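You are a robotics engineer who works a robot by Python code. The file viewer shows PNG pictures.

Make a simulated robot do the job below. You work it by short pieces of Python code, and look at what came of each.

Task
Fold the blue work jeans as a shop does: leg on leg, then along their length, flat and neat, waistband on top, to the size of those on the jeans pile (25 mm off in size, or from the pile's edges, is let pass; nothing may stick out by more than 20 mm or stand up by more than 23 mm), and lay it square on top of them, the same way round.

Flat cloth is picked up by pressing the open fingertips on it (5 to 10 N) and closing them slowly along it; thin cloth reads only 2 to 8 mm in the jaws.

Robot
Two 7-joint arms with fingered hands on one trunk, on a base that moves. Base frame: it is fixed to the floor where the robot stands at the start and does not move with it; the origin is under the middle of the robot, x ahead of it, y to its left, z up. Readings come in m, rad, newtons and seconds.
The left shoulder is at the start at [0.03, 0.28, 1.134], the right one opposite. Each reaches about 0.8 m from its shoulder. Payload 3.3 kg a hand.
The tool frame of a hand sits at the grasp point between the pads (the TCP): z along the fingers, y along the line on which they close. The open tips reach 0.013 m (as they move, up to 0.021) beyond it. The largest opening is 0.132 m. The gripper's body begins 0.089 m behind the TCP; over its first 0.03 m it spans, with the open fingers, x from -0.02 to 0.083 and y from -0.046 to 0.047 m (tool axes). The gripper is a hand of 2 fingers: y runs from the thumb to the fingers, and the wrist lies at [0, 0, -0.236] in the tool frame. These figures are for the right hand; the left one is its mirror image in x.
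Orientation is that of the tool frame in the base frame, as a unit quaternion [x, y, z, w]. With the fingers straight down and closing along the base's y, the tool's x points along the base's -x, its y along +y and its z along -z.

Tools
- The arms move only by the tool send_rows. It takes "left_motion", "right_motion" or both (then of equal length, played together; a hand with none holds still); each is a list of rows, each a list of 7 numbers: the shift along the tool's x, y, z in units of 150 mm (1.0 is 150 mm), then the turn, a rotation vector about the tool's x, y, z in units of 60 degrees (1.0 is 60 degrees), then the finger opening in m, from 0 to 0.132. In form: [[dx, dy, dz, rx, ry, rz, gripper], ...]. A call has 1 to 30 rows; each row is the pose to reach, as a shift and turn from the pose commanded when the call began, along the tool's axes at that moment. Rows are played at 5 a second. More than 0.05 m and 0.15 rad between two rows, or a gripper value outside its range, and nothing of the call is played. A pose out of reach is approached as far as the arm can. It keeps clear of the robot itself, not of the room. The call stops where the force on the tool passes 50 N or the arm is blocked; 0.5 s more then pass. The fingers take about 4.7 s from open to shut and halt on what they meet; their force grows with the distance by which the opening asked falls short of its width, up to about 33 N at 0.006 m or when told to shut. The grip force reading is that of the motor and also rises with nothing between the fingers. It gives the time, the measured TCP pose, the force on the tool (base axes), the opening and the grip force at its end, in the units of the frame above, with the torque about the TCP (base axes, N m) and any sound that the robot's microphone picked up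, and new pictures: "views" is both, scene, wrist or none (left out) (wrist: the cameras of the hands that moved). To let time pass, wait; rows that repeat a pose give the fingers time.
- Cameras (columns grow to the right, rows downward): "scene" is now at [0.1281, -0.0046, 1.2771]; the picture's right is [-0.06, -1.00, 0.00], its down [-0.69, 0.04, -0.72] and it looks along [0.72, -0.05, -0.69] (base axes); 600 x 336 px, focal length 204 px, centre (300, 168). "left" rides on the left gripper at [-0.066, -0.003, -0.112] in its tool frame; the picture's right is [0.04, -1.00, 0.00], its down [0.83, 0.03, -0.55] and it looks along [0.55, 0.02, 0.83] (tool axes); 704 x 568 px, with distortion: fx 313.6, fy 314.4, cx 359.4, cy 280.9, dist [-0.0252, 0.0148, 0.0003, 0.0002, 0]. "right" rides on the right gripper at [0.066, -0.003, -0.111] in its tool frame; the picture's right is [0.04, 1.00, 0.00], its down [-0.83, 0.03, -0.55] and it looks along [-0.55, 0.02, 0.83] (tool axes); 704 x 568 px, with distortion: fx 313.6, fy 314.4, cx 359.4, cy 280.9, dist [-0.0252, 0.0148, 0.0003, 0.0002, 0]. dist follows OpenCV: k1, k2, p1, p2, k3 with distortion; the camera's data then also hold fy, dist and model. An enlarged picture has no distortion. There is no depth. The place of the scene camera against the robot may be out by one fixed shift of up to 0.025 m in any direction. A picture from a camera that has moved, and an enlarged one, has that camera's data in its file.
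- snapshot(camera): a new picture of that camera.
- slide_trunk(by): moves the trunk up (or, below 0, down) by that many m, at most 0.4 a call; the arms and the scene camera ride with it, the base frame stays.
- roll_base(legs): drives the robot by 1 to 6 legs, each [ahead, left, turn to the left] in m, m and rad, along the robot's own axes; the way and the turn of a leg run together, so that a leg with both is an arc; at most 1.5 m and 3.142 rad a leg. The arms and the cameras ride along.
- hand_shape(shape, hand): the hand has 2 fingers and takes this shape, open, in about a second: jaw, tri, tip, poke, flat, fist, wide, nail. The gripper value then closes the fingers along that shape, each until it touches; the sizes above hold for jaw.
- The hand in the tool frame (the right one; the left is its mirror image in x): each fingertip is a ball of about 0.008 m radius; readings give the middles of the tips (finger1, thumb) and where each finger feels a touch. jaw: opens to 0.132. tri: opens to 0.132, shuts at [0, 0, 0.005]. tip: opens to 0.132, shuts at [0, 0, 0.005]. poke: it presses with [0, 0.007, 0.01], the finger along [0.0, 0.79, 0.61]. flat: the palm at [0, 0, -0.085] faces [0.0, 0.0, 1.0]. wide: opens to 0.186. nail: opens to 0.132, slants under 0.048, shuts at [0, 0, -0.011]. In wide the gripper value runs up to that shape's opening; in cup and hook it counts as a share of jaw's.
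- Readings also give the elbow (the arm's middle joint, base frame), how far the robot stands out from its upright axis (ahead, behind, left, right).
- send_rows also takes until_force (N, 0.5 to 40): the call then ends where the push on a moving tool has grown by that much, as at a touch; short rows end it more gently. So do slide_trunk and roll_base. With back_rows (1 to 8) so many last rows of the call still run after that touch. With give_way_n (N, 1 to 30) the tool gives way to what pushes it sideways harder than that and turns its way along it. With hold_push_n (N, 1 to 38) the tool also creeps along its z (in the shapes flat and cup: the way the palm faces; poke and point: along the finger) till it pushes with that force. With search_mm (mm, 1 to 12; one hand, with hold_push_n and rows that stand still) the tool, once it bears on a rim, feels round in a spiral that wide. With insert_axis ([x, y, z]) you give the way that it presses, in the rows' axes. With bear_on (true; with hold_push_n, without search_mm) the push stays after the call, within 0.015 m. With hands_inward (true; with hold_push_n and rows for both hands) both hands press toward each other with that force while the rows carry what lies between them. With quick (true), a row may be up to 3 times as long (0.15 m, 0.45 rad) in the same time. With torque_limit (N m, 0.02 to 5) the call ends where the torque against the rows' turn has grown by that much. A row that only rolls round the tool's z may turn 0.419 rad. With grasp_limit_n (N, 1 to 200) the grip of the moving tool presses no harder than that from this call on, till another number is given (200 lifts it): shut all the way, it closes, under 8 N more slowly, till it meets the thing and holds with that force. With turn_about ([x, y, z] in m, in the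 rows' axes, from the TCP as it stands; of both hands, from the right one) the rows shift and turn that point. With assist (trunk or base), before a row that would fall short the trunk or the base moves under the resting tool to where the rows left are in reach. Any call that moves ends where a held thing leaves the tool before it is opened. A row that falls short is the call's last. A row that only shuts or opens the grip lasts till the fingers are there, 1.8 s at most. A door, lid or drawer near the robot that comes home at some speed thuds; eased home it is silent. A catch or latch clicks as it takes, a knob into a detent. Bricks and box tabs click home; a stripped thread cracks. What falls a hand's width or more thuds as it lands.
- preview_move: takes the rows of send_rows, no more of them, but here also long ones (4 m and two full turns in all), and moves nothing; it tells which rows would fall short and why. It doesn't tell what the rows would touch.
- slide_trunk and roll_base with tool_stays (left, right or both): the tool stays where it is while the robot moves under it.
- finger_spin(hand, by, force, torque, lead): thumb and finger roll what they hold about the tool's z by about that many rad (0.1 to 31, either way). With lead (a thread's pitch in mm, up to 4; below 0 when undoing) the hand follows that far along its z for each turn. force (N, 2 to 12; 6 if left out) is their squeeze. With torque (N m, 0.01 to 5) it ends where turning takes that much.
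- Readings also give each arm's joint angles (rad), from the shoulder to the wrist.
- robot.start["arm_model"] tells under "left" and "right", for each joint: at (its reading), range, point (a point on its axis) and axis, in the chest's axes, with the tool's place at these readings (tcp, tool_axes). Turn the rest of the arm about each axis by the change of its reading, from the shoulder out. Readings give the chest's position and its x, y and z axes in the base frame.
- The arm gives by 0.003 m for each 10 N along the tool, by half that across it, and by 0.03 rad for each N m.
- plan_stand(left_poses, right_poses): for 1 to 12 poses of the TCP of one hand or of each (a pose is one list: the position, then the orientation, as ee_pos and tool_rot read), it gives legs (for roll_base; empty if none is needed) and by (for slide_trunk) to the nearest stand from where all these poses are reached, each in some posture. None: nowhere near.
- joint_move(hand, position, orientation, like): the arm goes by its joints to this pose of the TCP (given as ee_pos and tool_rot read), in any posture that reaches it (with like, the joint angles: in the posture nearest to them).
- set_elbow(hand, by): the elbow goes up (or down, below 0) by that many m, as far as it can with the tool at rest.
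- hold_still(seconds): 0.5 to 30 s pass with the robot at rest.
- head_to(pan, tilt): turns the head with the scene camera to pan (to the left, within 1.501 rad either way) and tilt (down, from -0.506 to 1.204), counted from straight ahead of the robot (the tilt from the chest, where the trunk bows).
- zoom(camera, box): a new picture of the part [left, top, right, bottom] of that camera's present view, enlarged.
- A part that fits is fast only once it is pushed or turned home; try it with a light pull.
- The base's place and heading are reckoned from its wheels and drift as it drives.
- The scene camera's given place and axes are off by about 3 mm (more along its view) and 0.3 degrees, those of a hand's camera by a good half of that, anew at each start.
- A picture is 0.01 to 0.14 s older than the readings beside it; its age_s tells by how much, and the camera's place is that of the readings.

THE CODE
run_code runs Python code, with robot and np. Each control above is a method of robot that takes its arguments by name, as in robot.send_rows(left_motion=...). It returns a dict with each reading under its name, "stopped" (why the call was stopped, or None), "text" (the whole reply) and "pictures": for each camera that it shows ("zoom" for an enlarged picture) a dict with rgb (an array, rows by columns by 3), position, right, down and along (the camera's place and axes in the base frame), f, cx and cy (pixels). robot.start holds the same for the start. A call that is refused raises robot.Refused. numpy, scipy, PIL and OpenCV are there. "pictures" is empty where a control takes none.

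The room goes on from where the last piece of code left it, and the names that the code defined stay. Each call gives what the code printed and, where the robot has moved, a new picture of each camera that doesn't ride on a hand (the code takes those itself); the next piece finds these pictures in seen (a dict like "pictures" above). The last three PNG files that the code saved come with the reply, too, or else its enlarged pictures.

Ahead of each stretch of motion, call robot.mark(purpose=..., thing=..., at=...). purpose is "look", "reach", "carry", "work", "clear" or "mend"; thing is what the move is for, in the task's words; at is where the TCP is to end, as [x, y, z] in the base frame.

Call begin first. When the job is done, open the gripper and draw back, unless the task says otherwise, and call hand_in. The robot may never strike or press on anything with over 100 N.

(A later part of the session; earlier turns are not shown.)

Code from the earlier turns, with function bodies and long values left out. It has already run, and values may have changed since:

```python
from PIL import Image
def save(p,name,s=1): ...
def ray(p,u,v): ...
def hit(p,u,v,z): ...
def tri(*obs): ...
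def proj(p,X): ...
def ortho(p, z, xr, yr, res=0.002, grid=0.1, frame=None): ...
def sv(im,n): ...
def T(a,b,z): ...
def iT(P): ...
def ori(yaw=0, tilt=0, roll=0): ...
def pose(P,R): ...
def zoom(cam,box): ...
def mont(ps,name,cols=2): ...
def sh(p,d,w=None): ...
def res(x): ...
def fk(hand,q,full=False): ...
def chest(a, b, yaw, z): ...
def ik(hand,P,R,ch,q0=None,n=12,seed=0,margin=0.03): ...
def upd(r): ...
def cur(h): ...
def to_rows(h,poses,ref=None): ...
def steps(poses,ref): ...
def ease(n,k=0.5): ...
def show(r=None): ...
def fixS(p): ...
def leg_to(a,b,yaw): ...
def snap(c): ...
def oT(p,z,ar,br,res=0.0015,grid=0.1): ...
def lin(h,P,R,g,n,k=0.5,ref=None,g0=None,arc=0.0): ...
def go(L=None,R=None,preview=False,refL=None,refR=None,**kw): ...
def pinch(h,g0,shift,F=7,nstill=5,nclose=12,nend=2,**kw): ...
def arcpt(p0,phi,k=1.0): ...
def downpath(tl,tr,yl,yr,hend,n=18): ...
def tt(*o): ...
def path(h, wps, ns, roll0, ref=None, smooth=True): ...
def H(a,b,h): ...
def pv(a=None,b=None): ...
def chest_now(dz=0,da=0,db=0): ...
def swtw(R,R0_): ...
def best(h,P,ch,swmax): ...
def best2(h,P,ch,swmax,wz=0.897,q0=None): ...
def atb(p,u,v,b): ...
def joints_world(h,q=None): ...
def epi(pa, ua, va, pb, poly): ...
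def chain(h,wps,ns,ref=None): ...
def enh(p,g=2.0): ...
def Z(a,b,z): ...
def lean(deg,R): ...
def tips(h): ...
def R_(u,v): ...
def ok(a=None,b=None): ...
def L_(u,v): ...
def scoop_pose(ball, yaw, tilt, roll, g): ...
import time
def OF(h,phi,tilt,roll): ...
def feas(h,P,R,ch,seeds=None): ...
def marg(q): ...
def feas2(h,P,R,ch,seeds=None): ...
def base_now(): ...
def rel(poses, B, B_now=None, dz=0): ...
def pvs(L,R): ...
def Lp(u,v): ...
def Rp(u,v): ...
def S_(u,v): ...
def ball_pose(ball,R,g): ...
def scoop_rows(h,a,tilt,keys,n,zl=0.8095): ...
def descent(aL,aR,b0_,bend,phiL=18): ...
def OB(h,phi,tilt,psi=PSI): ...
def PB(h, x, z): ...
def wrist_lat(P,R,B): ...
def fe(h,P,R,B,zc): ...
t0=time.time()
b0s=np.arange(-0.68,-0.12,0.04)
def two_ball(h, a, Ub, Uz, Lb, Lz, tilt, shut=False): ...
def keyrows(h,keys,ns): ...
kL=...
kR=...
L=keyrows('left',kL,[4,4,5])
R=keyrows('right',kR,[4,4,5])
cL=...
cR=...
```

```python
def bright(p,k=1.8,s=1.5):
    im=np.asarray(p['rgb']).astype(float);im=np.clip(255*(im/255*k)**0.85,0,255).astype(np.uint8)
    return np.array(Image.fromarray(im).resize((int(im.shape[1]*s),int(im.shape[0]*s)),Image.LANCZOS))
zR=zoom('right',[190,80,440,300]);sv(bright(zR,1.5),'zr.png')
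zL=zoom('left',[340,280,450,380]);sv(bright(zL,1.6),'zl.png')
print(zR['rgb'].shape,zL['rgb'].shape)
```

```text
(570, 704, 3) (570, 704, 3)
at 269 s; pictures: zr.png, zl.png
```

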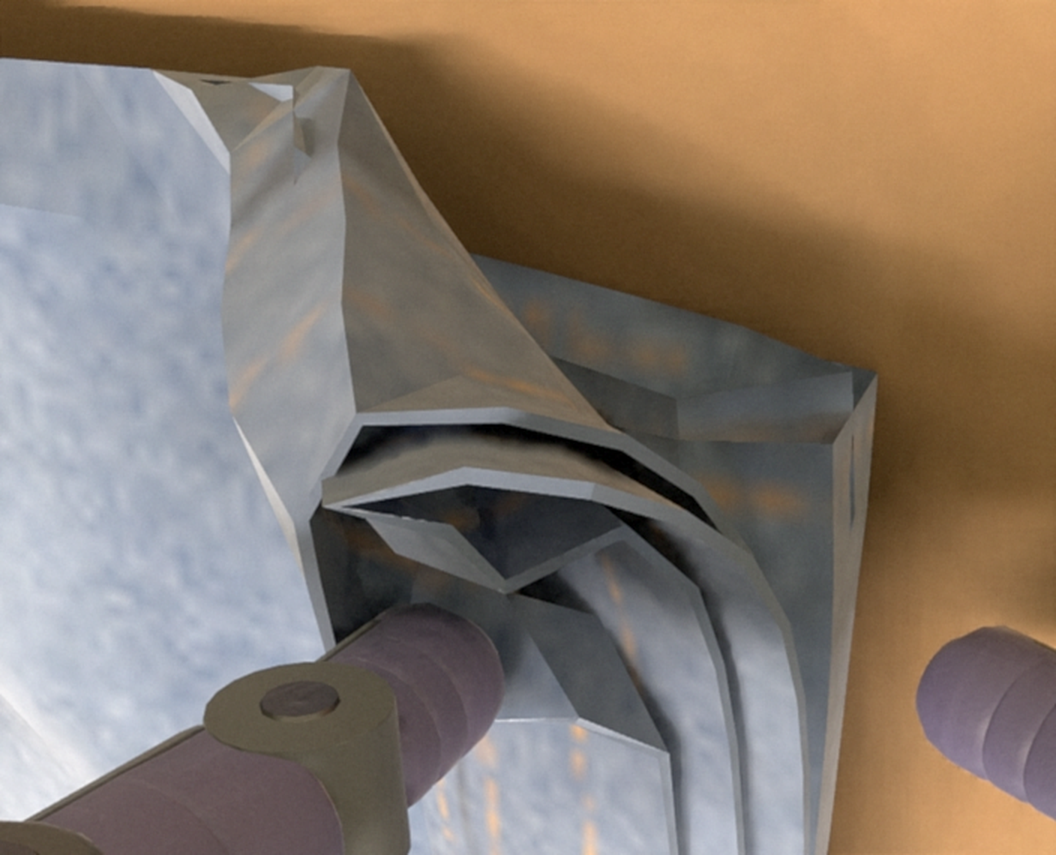

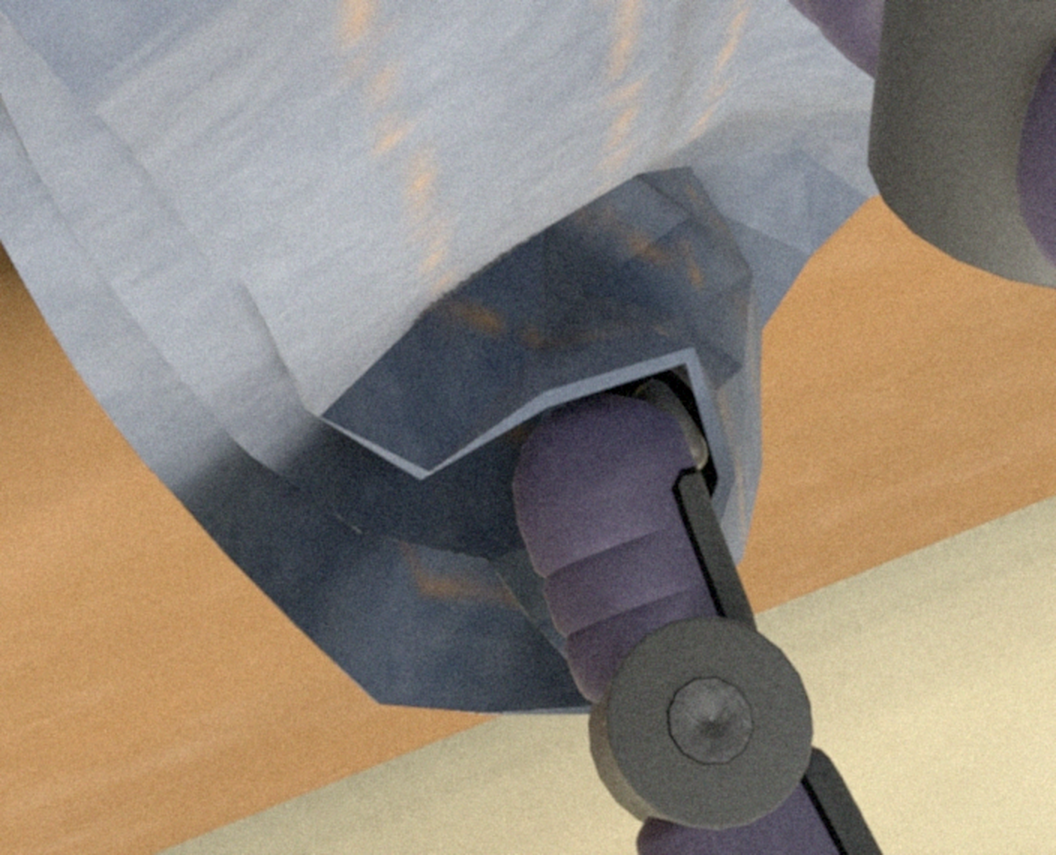

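```python
robot.mark(purpose='mend',thing="the waistband's far corner (curled over)",at=list(map(float,Z(0.672,-0.12,0.845))))
kR=[(0.617,-0.043,0.850,-0.100,0.826,-6),(0.645,-0.045,0.852,-0.102,0.828,0),(0.672,-0.056,0.847,-0.112,0.822,5),(0.676,-0.078,0.843,-0.134,0.818,5),(0.674,-0.102,0.848,-0.158,0.823,5),(0.660,-0.100,0.878,-0.157,0.854,2)]
R=keyrows('right',kR,[3,3,2,2,3])
print(steps(R,cur('right')))
if ok(None,R):
    r=go(R=R,views='wrist');pR=r['pictures']['right'];pL=snap('left');save(pL,'l.png',1.5);save(pR,'r.png',1.5);print(tips('left'),tips('right'))
```

```text
(np.float64(0.01502612421457427), 0.03699598948612102)
left T [ 0.4991 -0.0726  0.8402] F [ 0.8  0.  -0.2] gap 0.0439 gf 0.1 q [1.735, -0.286, -2.021, 1.55, -1.134, -0.508, 1.072] elb [ 2.55e-01 -1.00e-03  1.19e+00]
right T [ 0.6585 -0.1301  0.8703] F [-0.7  0.9  0.3] gap 0.0462 gf 0.1 q [1.845, 0.457, -2.082, 1.456, -0.792, 0.162, -1.382] elb [ 0.605 -0.44   1.218]
t 272.8 base T [ 0.1339 -0.3241] yaw 39.06 chest [0.2002, -0.285, 1.1664] stopped None
[[ 0.5009 -0.0997  0.8267]
 [ 0.5018 -0.0418  0.8464]] [[ 0.6585 -0.1569  0.8531]
 [ 0.659  -0.0988  0.8776]]
at 273 s; pictures: scene, l.png, r.png
```

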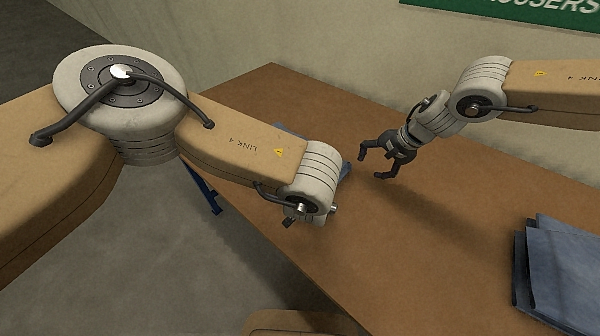

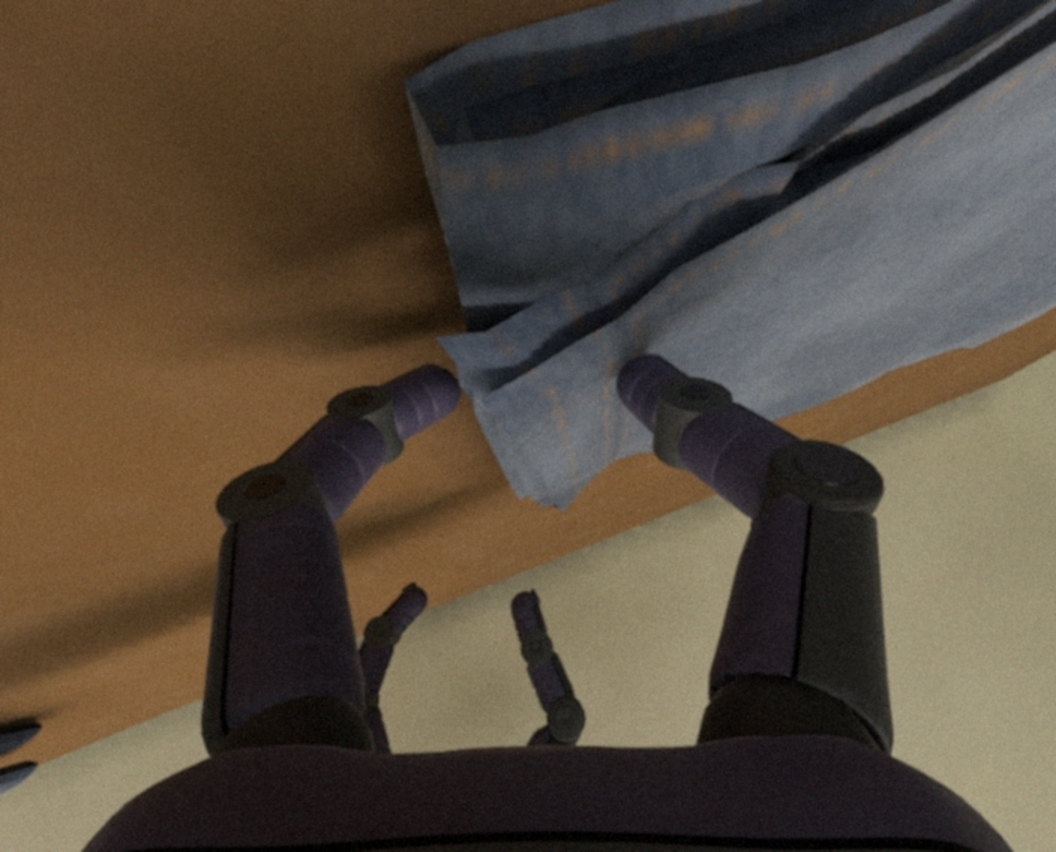

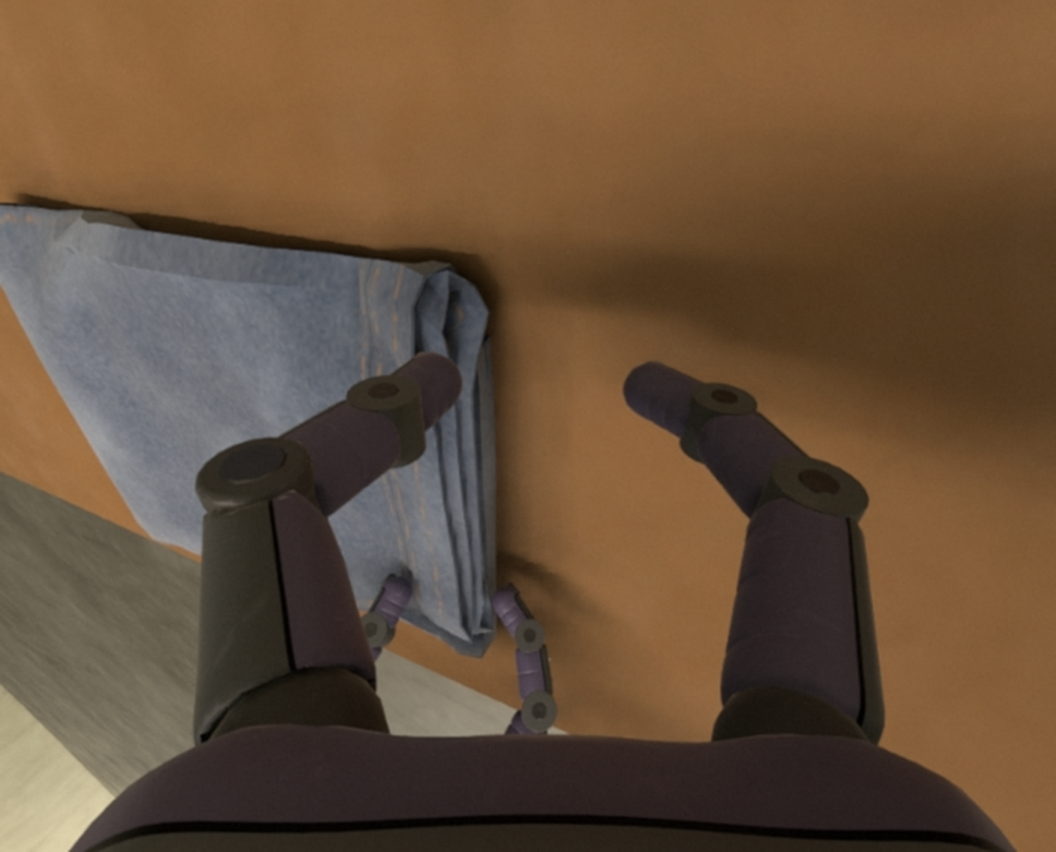

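```python
zR=zoom('right',[200,140,400,460]);sv(bright(zR,1.4,1.6),'zr.png')
sv(oT(pR,0.835,(0.44,0.72),(-0.14,0.1),0.0003,0.02),'o.png')
sv(oT(pL,0.83,(0.40,0.60),(-0.14,0.1),0.0003,0.02),'o2.png')
print('waist far top');tt(Rp(430,276),Lp(560,508))
print('waist near top');tt(Rp(466,640),Lp(476,400))
print('waist near low');tt(Rp(492,630),Lp(439,338))
print('fold1 far',iT(hit(*Rp(0,205),0.825)).round(4),'crotch',iT(hit(*Rp(82,212),0.825)).round(4))
```

```text
waist far top
[ 0.6738 -0.0647  0.8295] [0.0028 0.0028]
waist near top
[ 0.4854 -0.0864  0.8436] [0.0029 0.0029]
waist near low
[ 0.4773 -0.0917  0.828 ] [0.0008 0.0008]
fold1 far [0.6727 0.2232 0.825 ] crotch [0.6765 0.1471 0.825 ]
at 275 s; pictures: zr.png, o.png, o2.png
```

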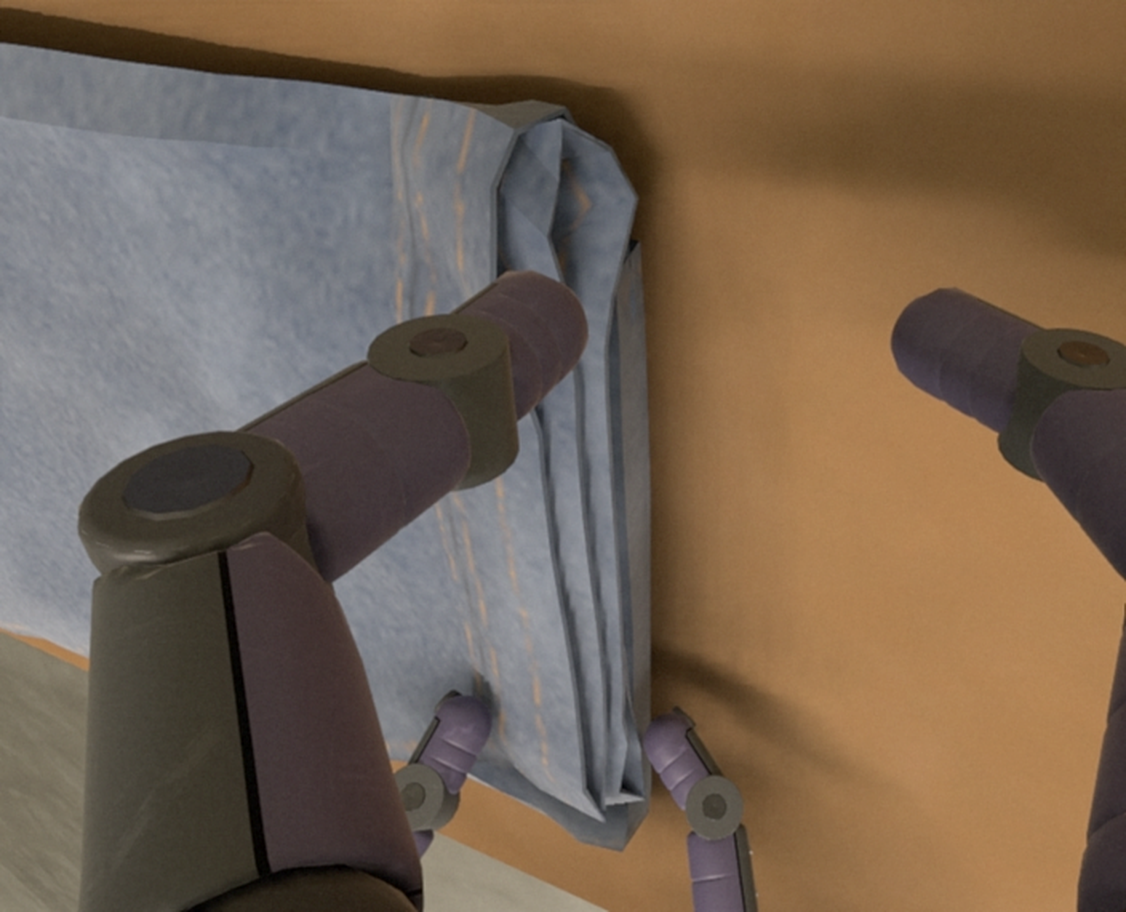

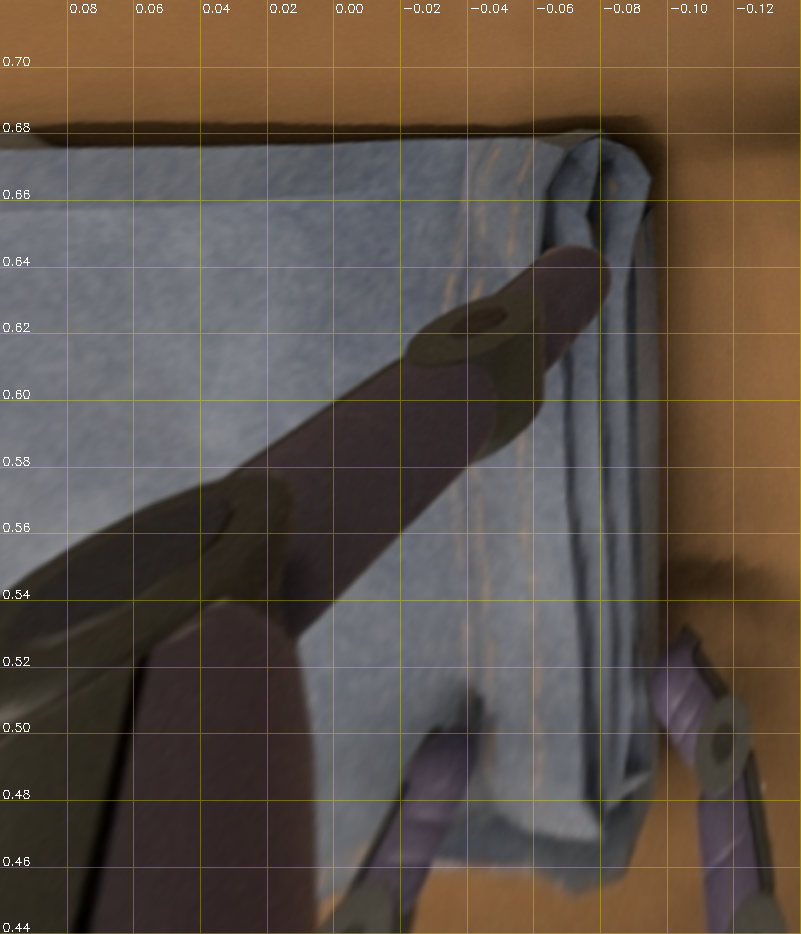

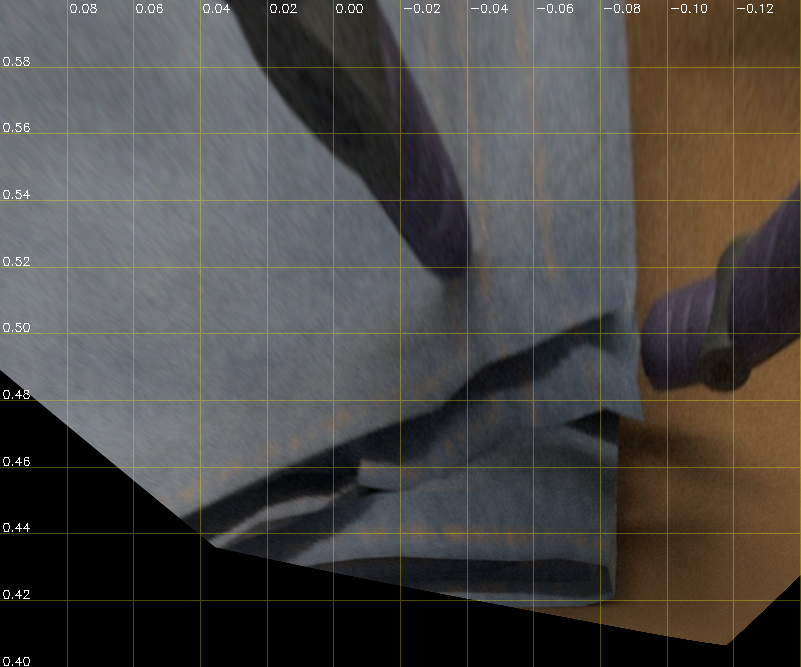

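```python
robot.mark(purpose='reach',thing="the folded jeans, at the waistband edge",at=list(map(float,Z(0.506,-0.052,0.82))))
kL=[(0.502,-0.043,0.846,-0.100,0.826,32),(0.506,-0.040,0.833,-0.101,0.8098,32),(0.506,-0.040,0.830,-0.080,0.8098,32),(0.506,-0.041,0.824,-0.065,0.8102,32),(0.506,-0.042,0.8205,-0.057,0.8115,32)]
L=keyrows('left',kL,[3,4,3,2]);L+=[(L[-1][0],L[-1][1],0)]*3
kR=[(0.660,-0.100,0.878,-0.157,0.854,2),(0.612,-0.075,0.905,-0.135,0.840,-4)]
R=keyrows('right',kR,[12]);R+=[R[-1]]*3
print(steps(L,cur('left')),steps(R,cur('right')))
if ok(L,R):
    r=go(L=L,R=R,views='wrist');pL=r['pictures']['left'];pR=r['pictures']['right'];save(pL,'l.png',1.5);save(pR,'r.png',1.5);print(tips('left'),tips('right'))
```

```text
(np.float64(0.007211149997315841), 0.041272792238839895) (np.float64(0.004401337707814449), 0.04999964673211724)
left T [ 0.5035 -0.0538  0.8214] F [ 0.5 -3.8  6.3] gap 0.0216 gf 32.8 q [1.396, -0.29, -1.765, 1.321, -1.443, -0.918, 0.808] elb [ 0.252 -0.009  1.104]
right T [ 0.6125 -0.1088  0.8755] F [-0.7  1.5  1.3] gap 0.0729 gf 0.1 q [1.642, 0.747, -1.997, 1.738, -0.34, -0.023, -1.543] elb [ 0.622 -0.519  1.163]
t 279.1 base T [ 0.1339 -0.3241] yaw 39.06 chest [0.2, -0.2865, 1.1659] stopped None
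[[ 0.5041 -0.0627  0.8167]
 [ 0.5051 -0.0392  0.8271]] [[ 0.6126 -0.1345  0.8397]
 [ 0.6124 -0.0758  0.9058]]
at 279 s; pictures: scene, l.png, r.png
```

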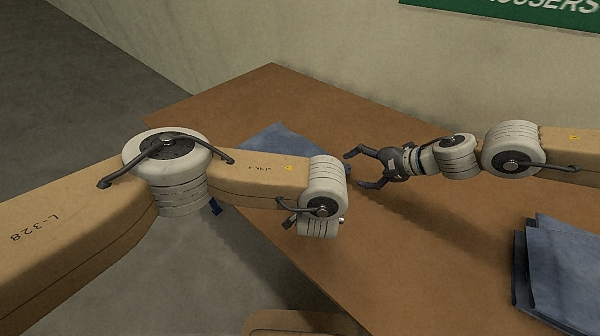

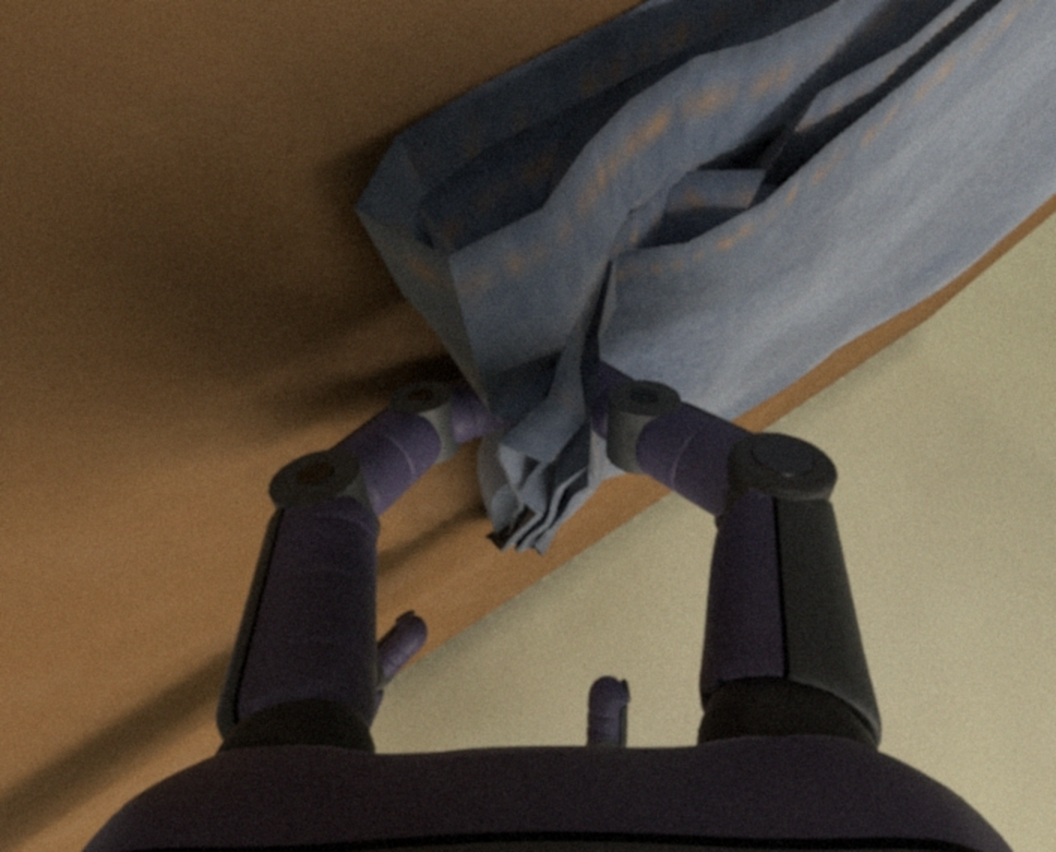

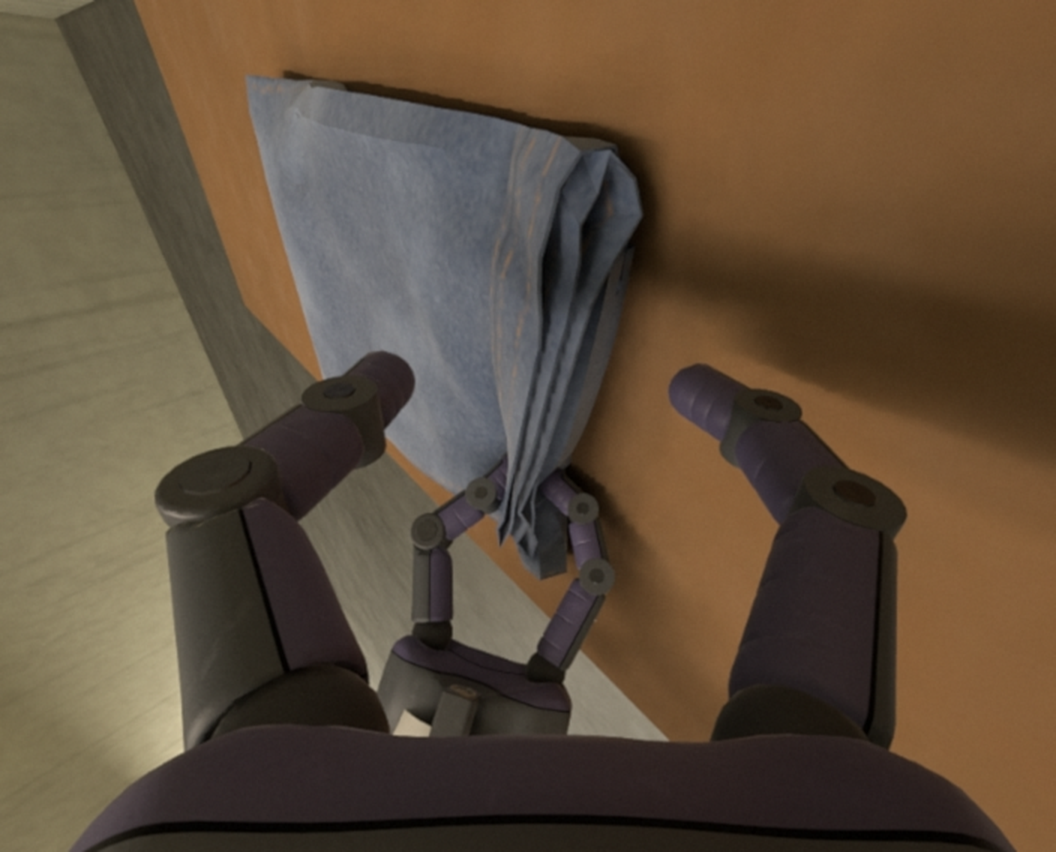

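```python
L=lin('left',Z(0.515,-0.035,0.892),OF('left',22,32,180),0,8)
if ok(L):
    r=go(L=L,views='wrist');pL=r['pictures']['left'];pR=snap('right');save(pL,'l.png',1.5);save(pR,'r.png',1.5);print(tips('left'),tips('right'))
    zL=zoom('left',[220,80,480,400]);sv(bright(zL,1.6,1.6),'zl.png')
```

```text
left T [ 0.5145 -0.033   0.8899] F [ 0.   0.4 -2.7] gap 0.0209 gf 33.3 q [1.714, -0.171, -1.801, 1.506, -1.314, -0.552, 0.887] elb [0.245 0.028 1.191]
right T [ 0.6127 -0.1086  0.8755] F [-0.4  1.3  1. ] gap 0.0731 gf 0.1 q [1.642, 0.75, -1.997, 1.744, -0.339, -0.024, -1.546] elb [ 0.622 -0.52   1.164]
t 282.0 base T [ 0.1339 -0.3241] yaw 39.06 chest [0.2004, -0.2851, 1.1665] stopped None
[[ 0.5158 -0.0411  0.8859]
 [ 0.5161 -0.0177  0.8935]] [[ 0.6129 -0.1343  0.8397]
 [ 0.6126 -0.0756  0.9058]]
at 282 s; pictures: scene, l.png, r.png, zl.png
```

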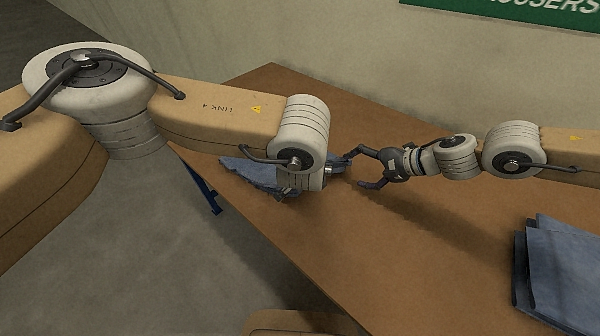

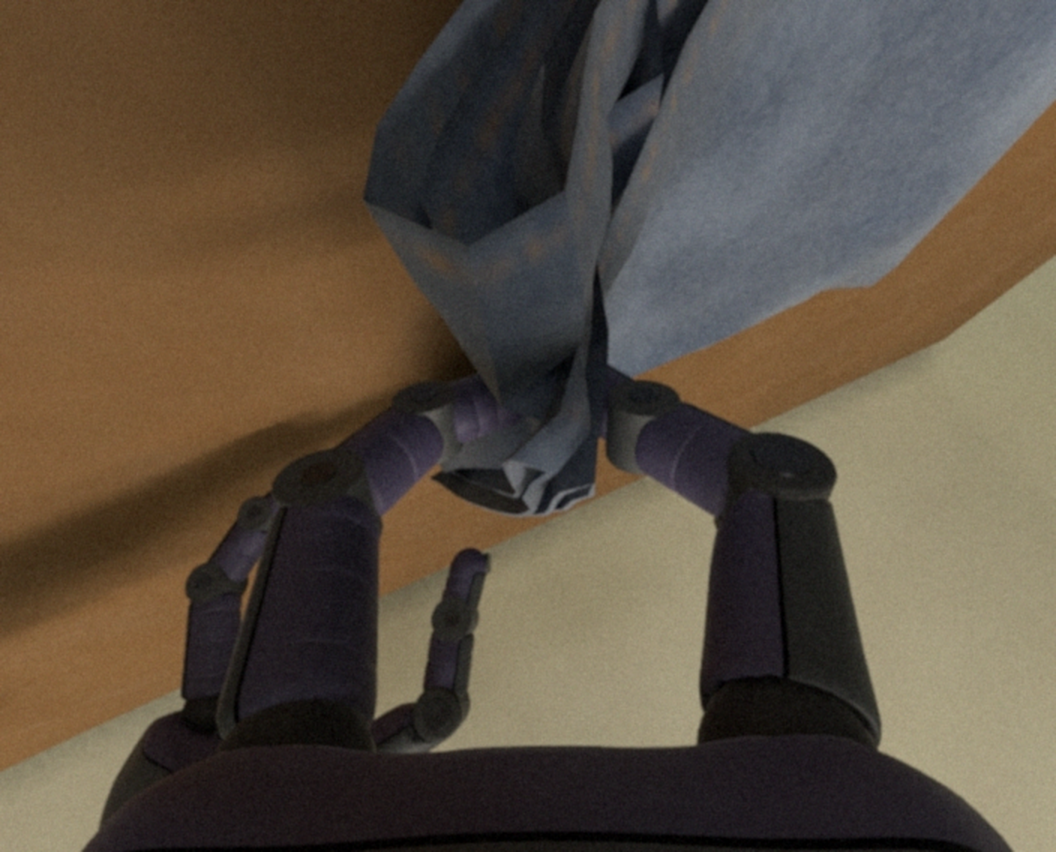

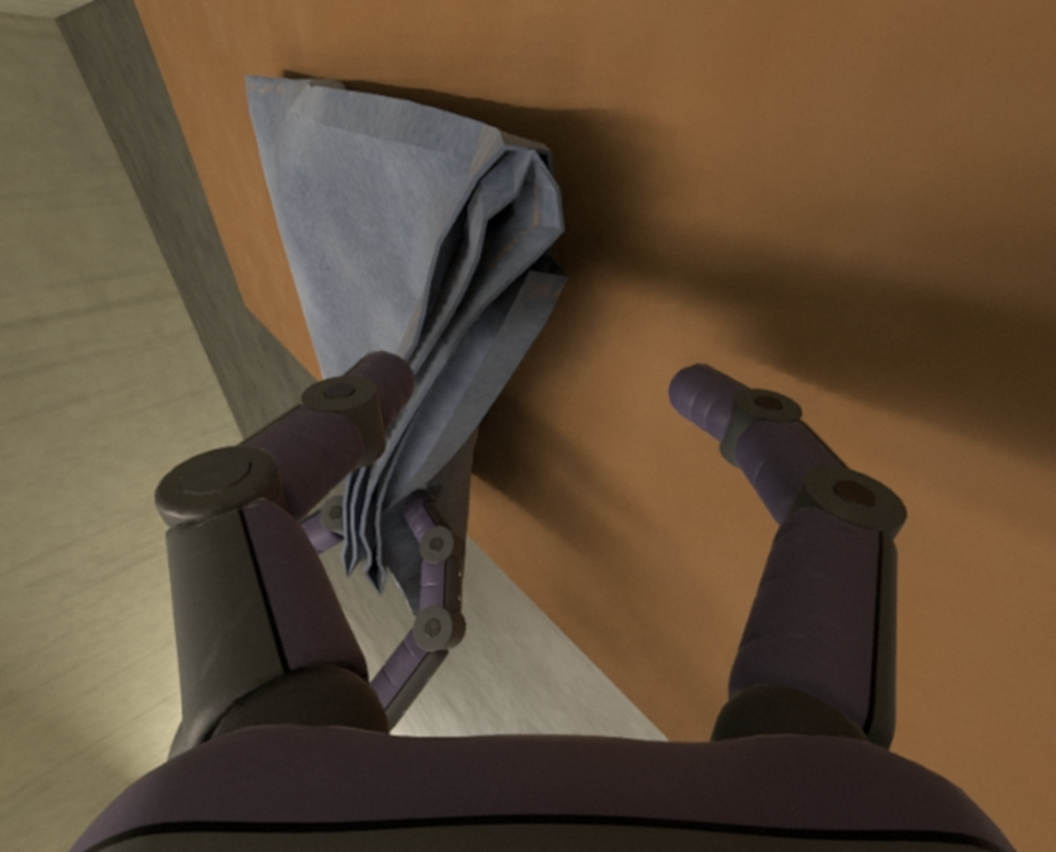

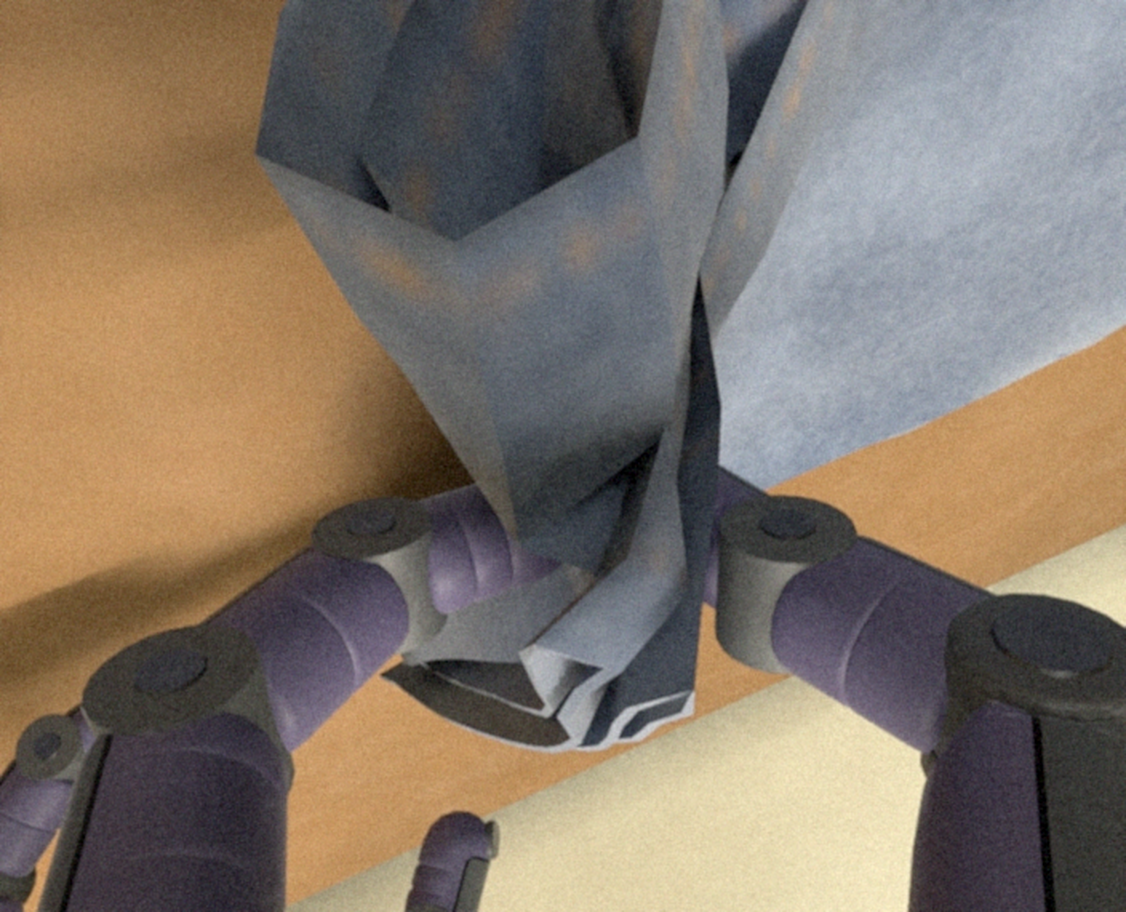

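```python
def ZL(u,v):return (zL,u/1.6,v/1.6)
tt(Rp(567,277),ZL(403,660));tt(Rp(563,232),ZL(382,675));tt(Rp(567,277),ZL(382,675))
zA=fixS(zoom('scene',[300,140,400,210]));sv(bright(zA,1.8,2),'w.png')
zR=zoom('right',[240,80,440,360]);sv(bright(zR,1.7,1.6),'zr.png')
for u,v in [(567,277),(520,360),(478,430),(530,272),(480,320)]:
    print(u,v,[iT(hit(*Rp(u,v),z)).round(3).tolist() for z in (0.81,0.825,0.84,0.855)])
```

```text
[ 0.6333 -0.0799  0.8452] [0.0052 0.0052]
[ 0.646  -0.084   0.8454] [0.0001 0.0001]
[ 0.6346 -0.0852  0.8478] [0.0031 0.0031]
567 277 [[0.615, -0.054, 0.81], [0.623, -0.068, 0.825], [0.631, -0.082, 0.84], [0.638, -0.096, 0.855]]
520 360 [[0.563, -0.025, 0.81], [0.576, -0.042, 0.825], [0.59, -0.06, 0.84], [0.603, -0.077, 0.855]]
478 430 [[0.492, 0.015, 0.81], [0.513, -0.006, 0.825], [0.534, -0.028, 0.84], [0.555, -0.05, 0.855]]
530 272 [[0.611, -0.031, 0.81], [0.619, -0.047, 0.825], [0.627, -0.064, 0.84], [0.635, -0.081, 0.855]]
480 320 [[0.573, 0.009, 0.81], [0.585, -0.012, 0.825], [0.597, -0.033, 0.84], [0.609, -0.054, 0.855]]
at 282 s; pictures: w.png, zr.png
```

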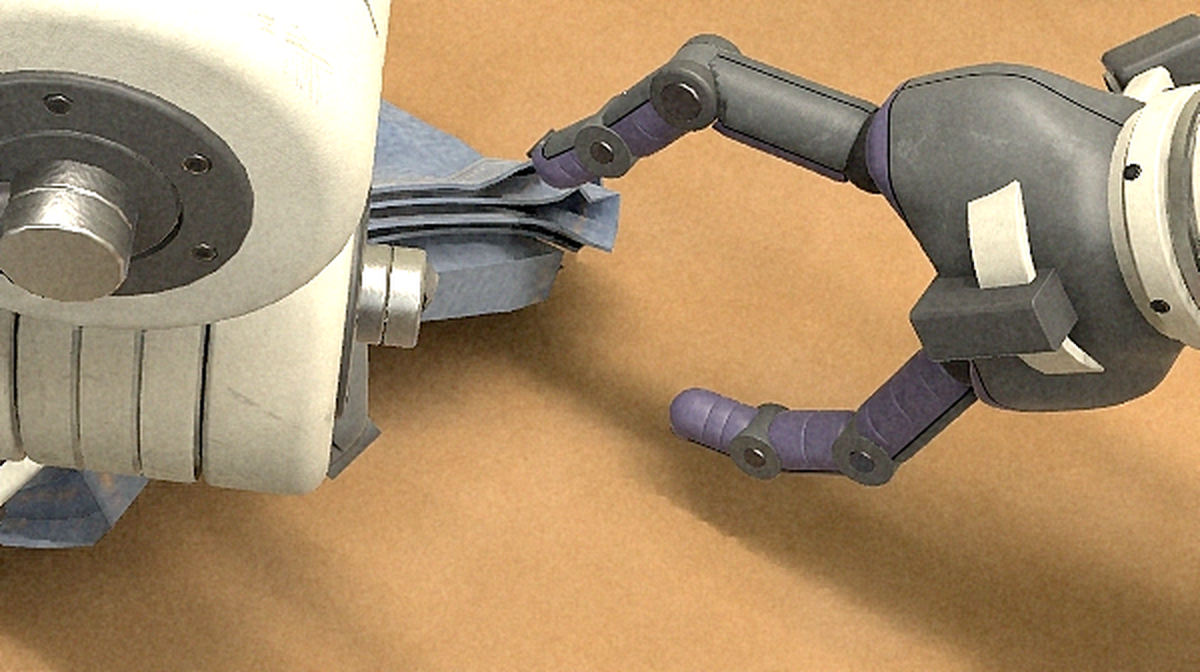

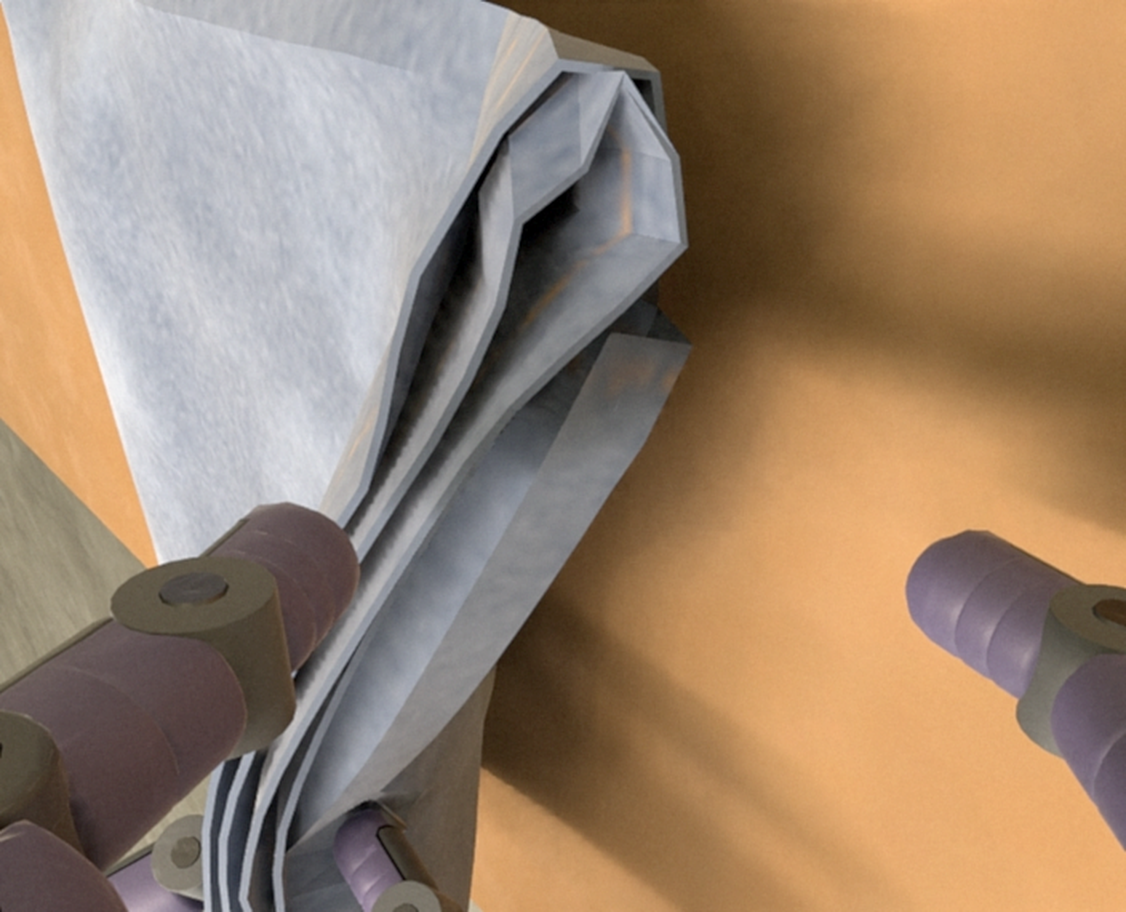

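```python
def A_(u,v):return (zA,u/2,v/2)
def ZR(u,v):return (zR,u/1.6,v/1.6)
print('check tip',tips('right')[0]);tt(A_(692,412),Rp(692,388))
print('fold far corner low');tt(A_(546,300),ZR(691,348))
print('fold far corner mid');tt(A_(560,255),ZR(610,335))
print('waist ply3 corner');tt(A_(613,251),ZR(687,246))
print('top ply');tt(A_(480,188),ZR(365,500));tt(A_(480,188),ZR(415,278))
for p in [(600,505),(540,600),(497,667)]:
    print(p,epi(zR,p[0]/1.6,p[1]/1.6,zA,np.array([(546,300),(480,315),(420,322),(300,340)])/2))
for p in [(545,455),(450,620)]:
    print(p,epi(zR,p[0]/1.6,p[1]/1.6,zA,np.array([(560,255),(490,258),(435,272),(300,290)])/2))
```

```text
check tip [ 0.6129 -0.1343  0.8397]
[ 0.6079 -0.1247  0.8305] [0.0041 0.0041]
fold far corner low
[ 0.6215 -0.0627  0.8228] [0.003 0.003]
fold far corner mid
[ 0.6266 -0.0609  0.8396] [0.0024 0.0024]
waist ply3 corner
[ 0.6428 -0.0716  0.835 ] [0.003 0.003]
top ply
[ 0.6005 -0.042   0.8775] [0.0023 0.0023]
[ 0.6273 -0.0268  0.851 ] [0.0013 0.0013]
(600, 505) (array([ 0.602, -0.071,  0.848]), np.float64(0.0015040702254290666))
(540, 600) (array([ 0.59 , -0.075,  0.863]), np.float64(0.00030189732133250035))
(497, 667) (array([ 0.575, -0.069,  0.868]), np.float64(7.4525462628713535e-06))
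(545, 455) (array([ 0.612, -0.067,  0.857]), np.float64(0.0015777710877525777))
(450, 620) (array([ 0.594, -0.074,  0.88 ]), np.float64(0.00018751966442007924))
at 282 s; pictures: none, as the robot has not moved
```

```python
robot.mark(purpose='reach',thing="the folded jeans, at the waistband edge",at=list(map(float,Z(0.608,-0.015,0.865))))
kR=[(0.612,-0.075,0.905,-0.135,0.840,-4),(0.606,-0.048,0.906,-0.115,0.827,-6),(0.603,-0.020,0.893,-0.087,0.8135,-8),(0.602,0.002,0.881,-0.056,0.812,-9),(0.603,0.012,0.872,-0.036,0.816,-10),(0.606,0.012,0.882,-0.027,0.838,-10)]
R=keyrows('right',kR,[3,3,3,2,4])
P0,O0=cur('left')
L=[(P0,O0,0)]*11+lin('left',Z(0.511,-0.034,0.874),O0,0,4)
print(steps(R,cur('right')))
if ok(L,R):
    r=go(L=L,R=R,views='wrist');pL=r['pictures']['left'];pR=r['pictures']['right'];save(pL,'l.png',1.5);save(pR,'r.png',1.5);print(tips('left'),tips('right'))
    zA=fixS(zoom('scene',[290,130,390,200]));sv(bright(zA,1.5,2),'w.png')
```

```text
(np.float64(0.011027154772130022), 0.01990773342480595)
left T [ 0.5114 -0.0349  0.8748] F [ 0.  -0.3 -0.5] gap 0.0202 gf 33.1 q [1.705, -0.183, -1.855, 1.515, -1.276, -0.562, 0.911] elb [0.246 0.025 1.187]
right T [ 0.6068 -0.011   0.8632] F [-0.3  1.4  0.4] gap 0.0483 gf 0.0 q [1.552, 0.407, -1.941, 1.257, -0.332, 0.232, -1.534] elb [ 0.602 -0.422  1.141]
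t 286.0 base T [ 0.1339 -0.3241] yaw 39.06 chest [0.2003, -0.2845, 1.166] stopped None
[[ 0.5127 -0.043   0.8708]
 [ 0.513  -0.0196  0.8784]] [[ 0.6056 -0.0297  0.8324]
 [ 0.6066  0.0124  0.8827]]
at 286 s; pictures: scene, l.png, r.png, w.png
```

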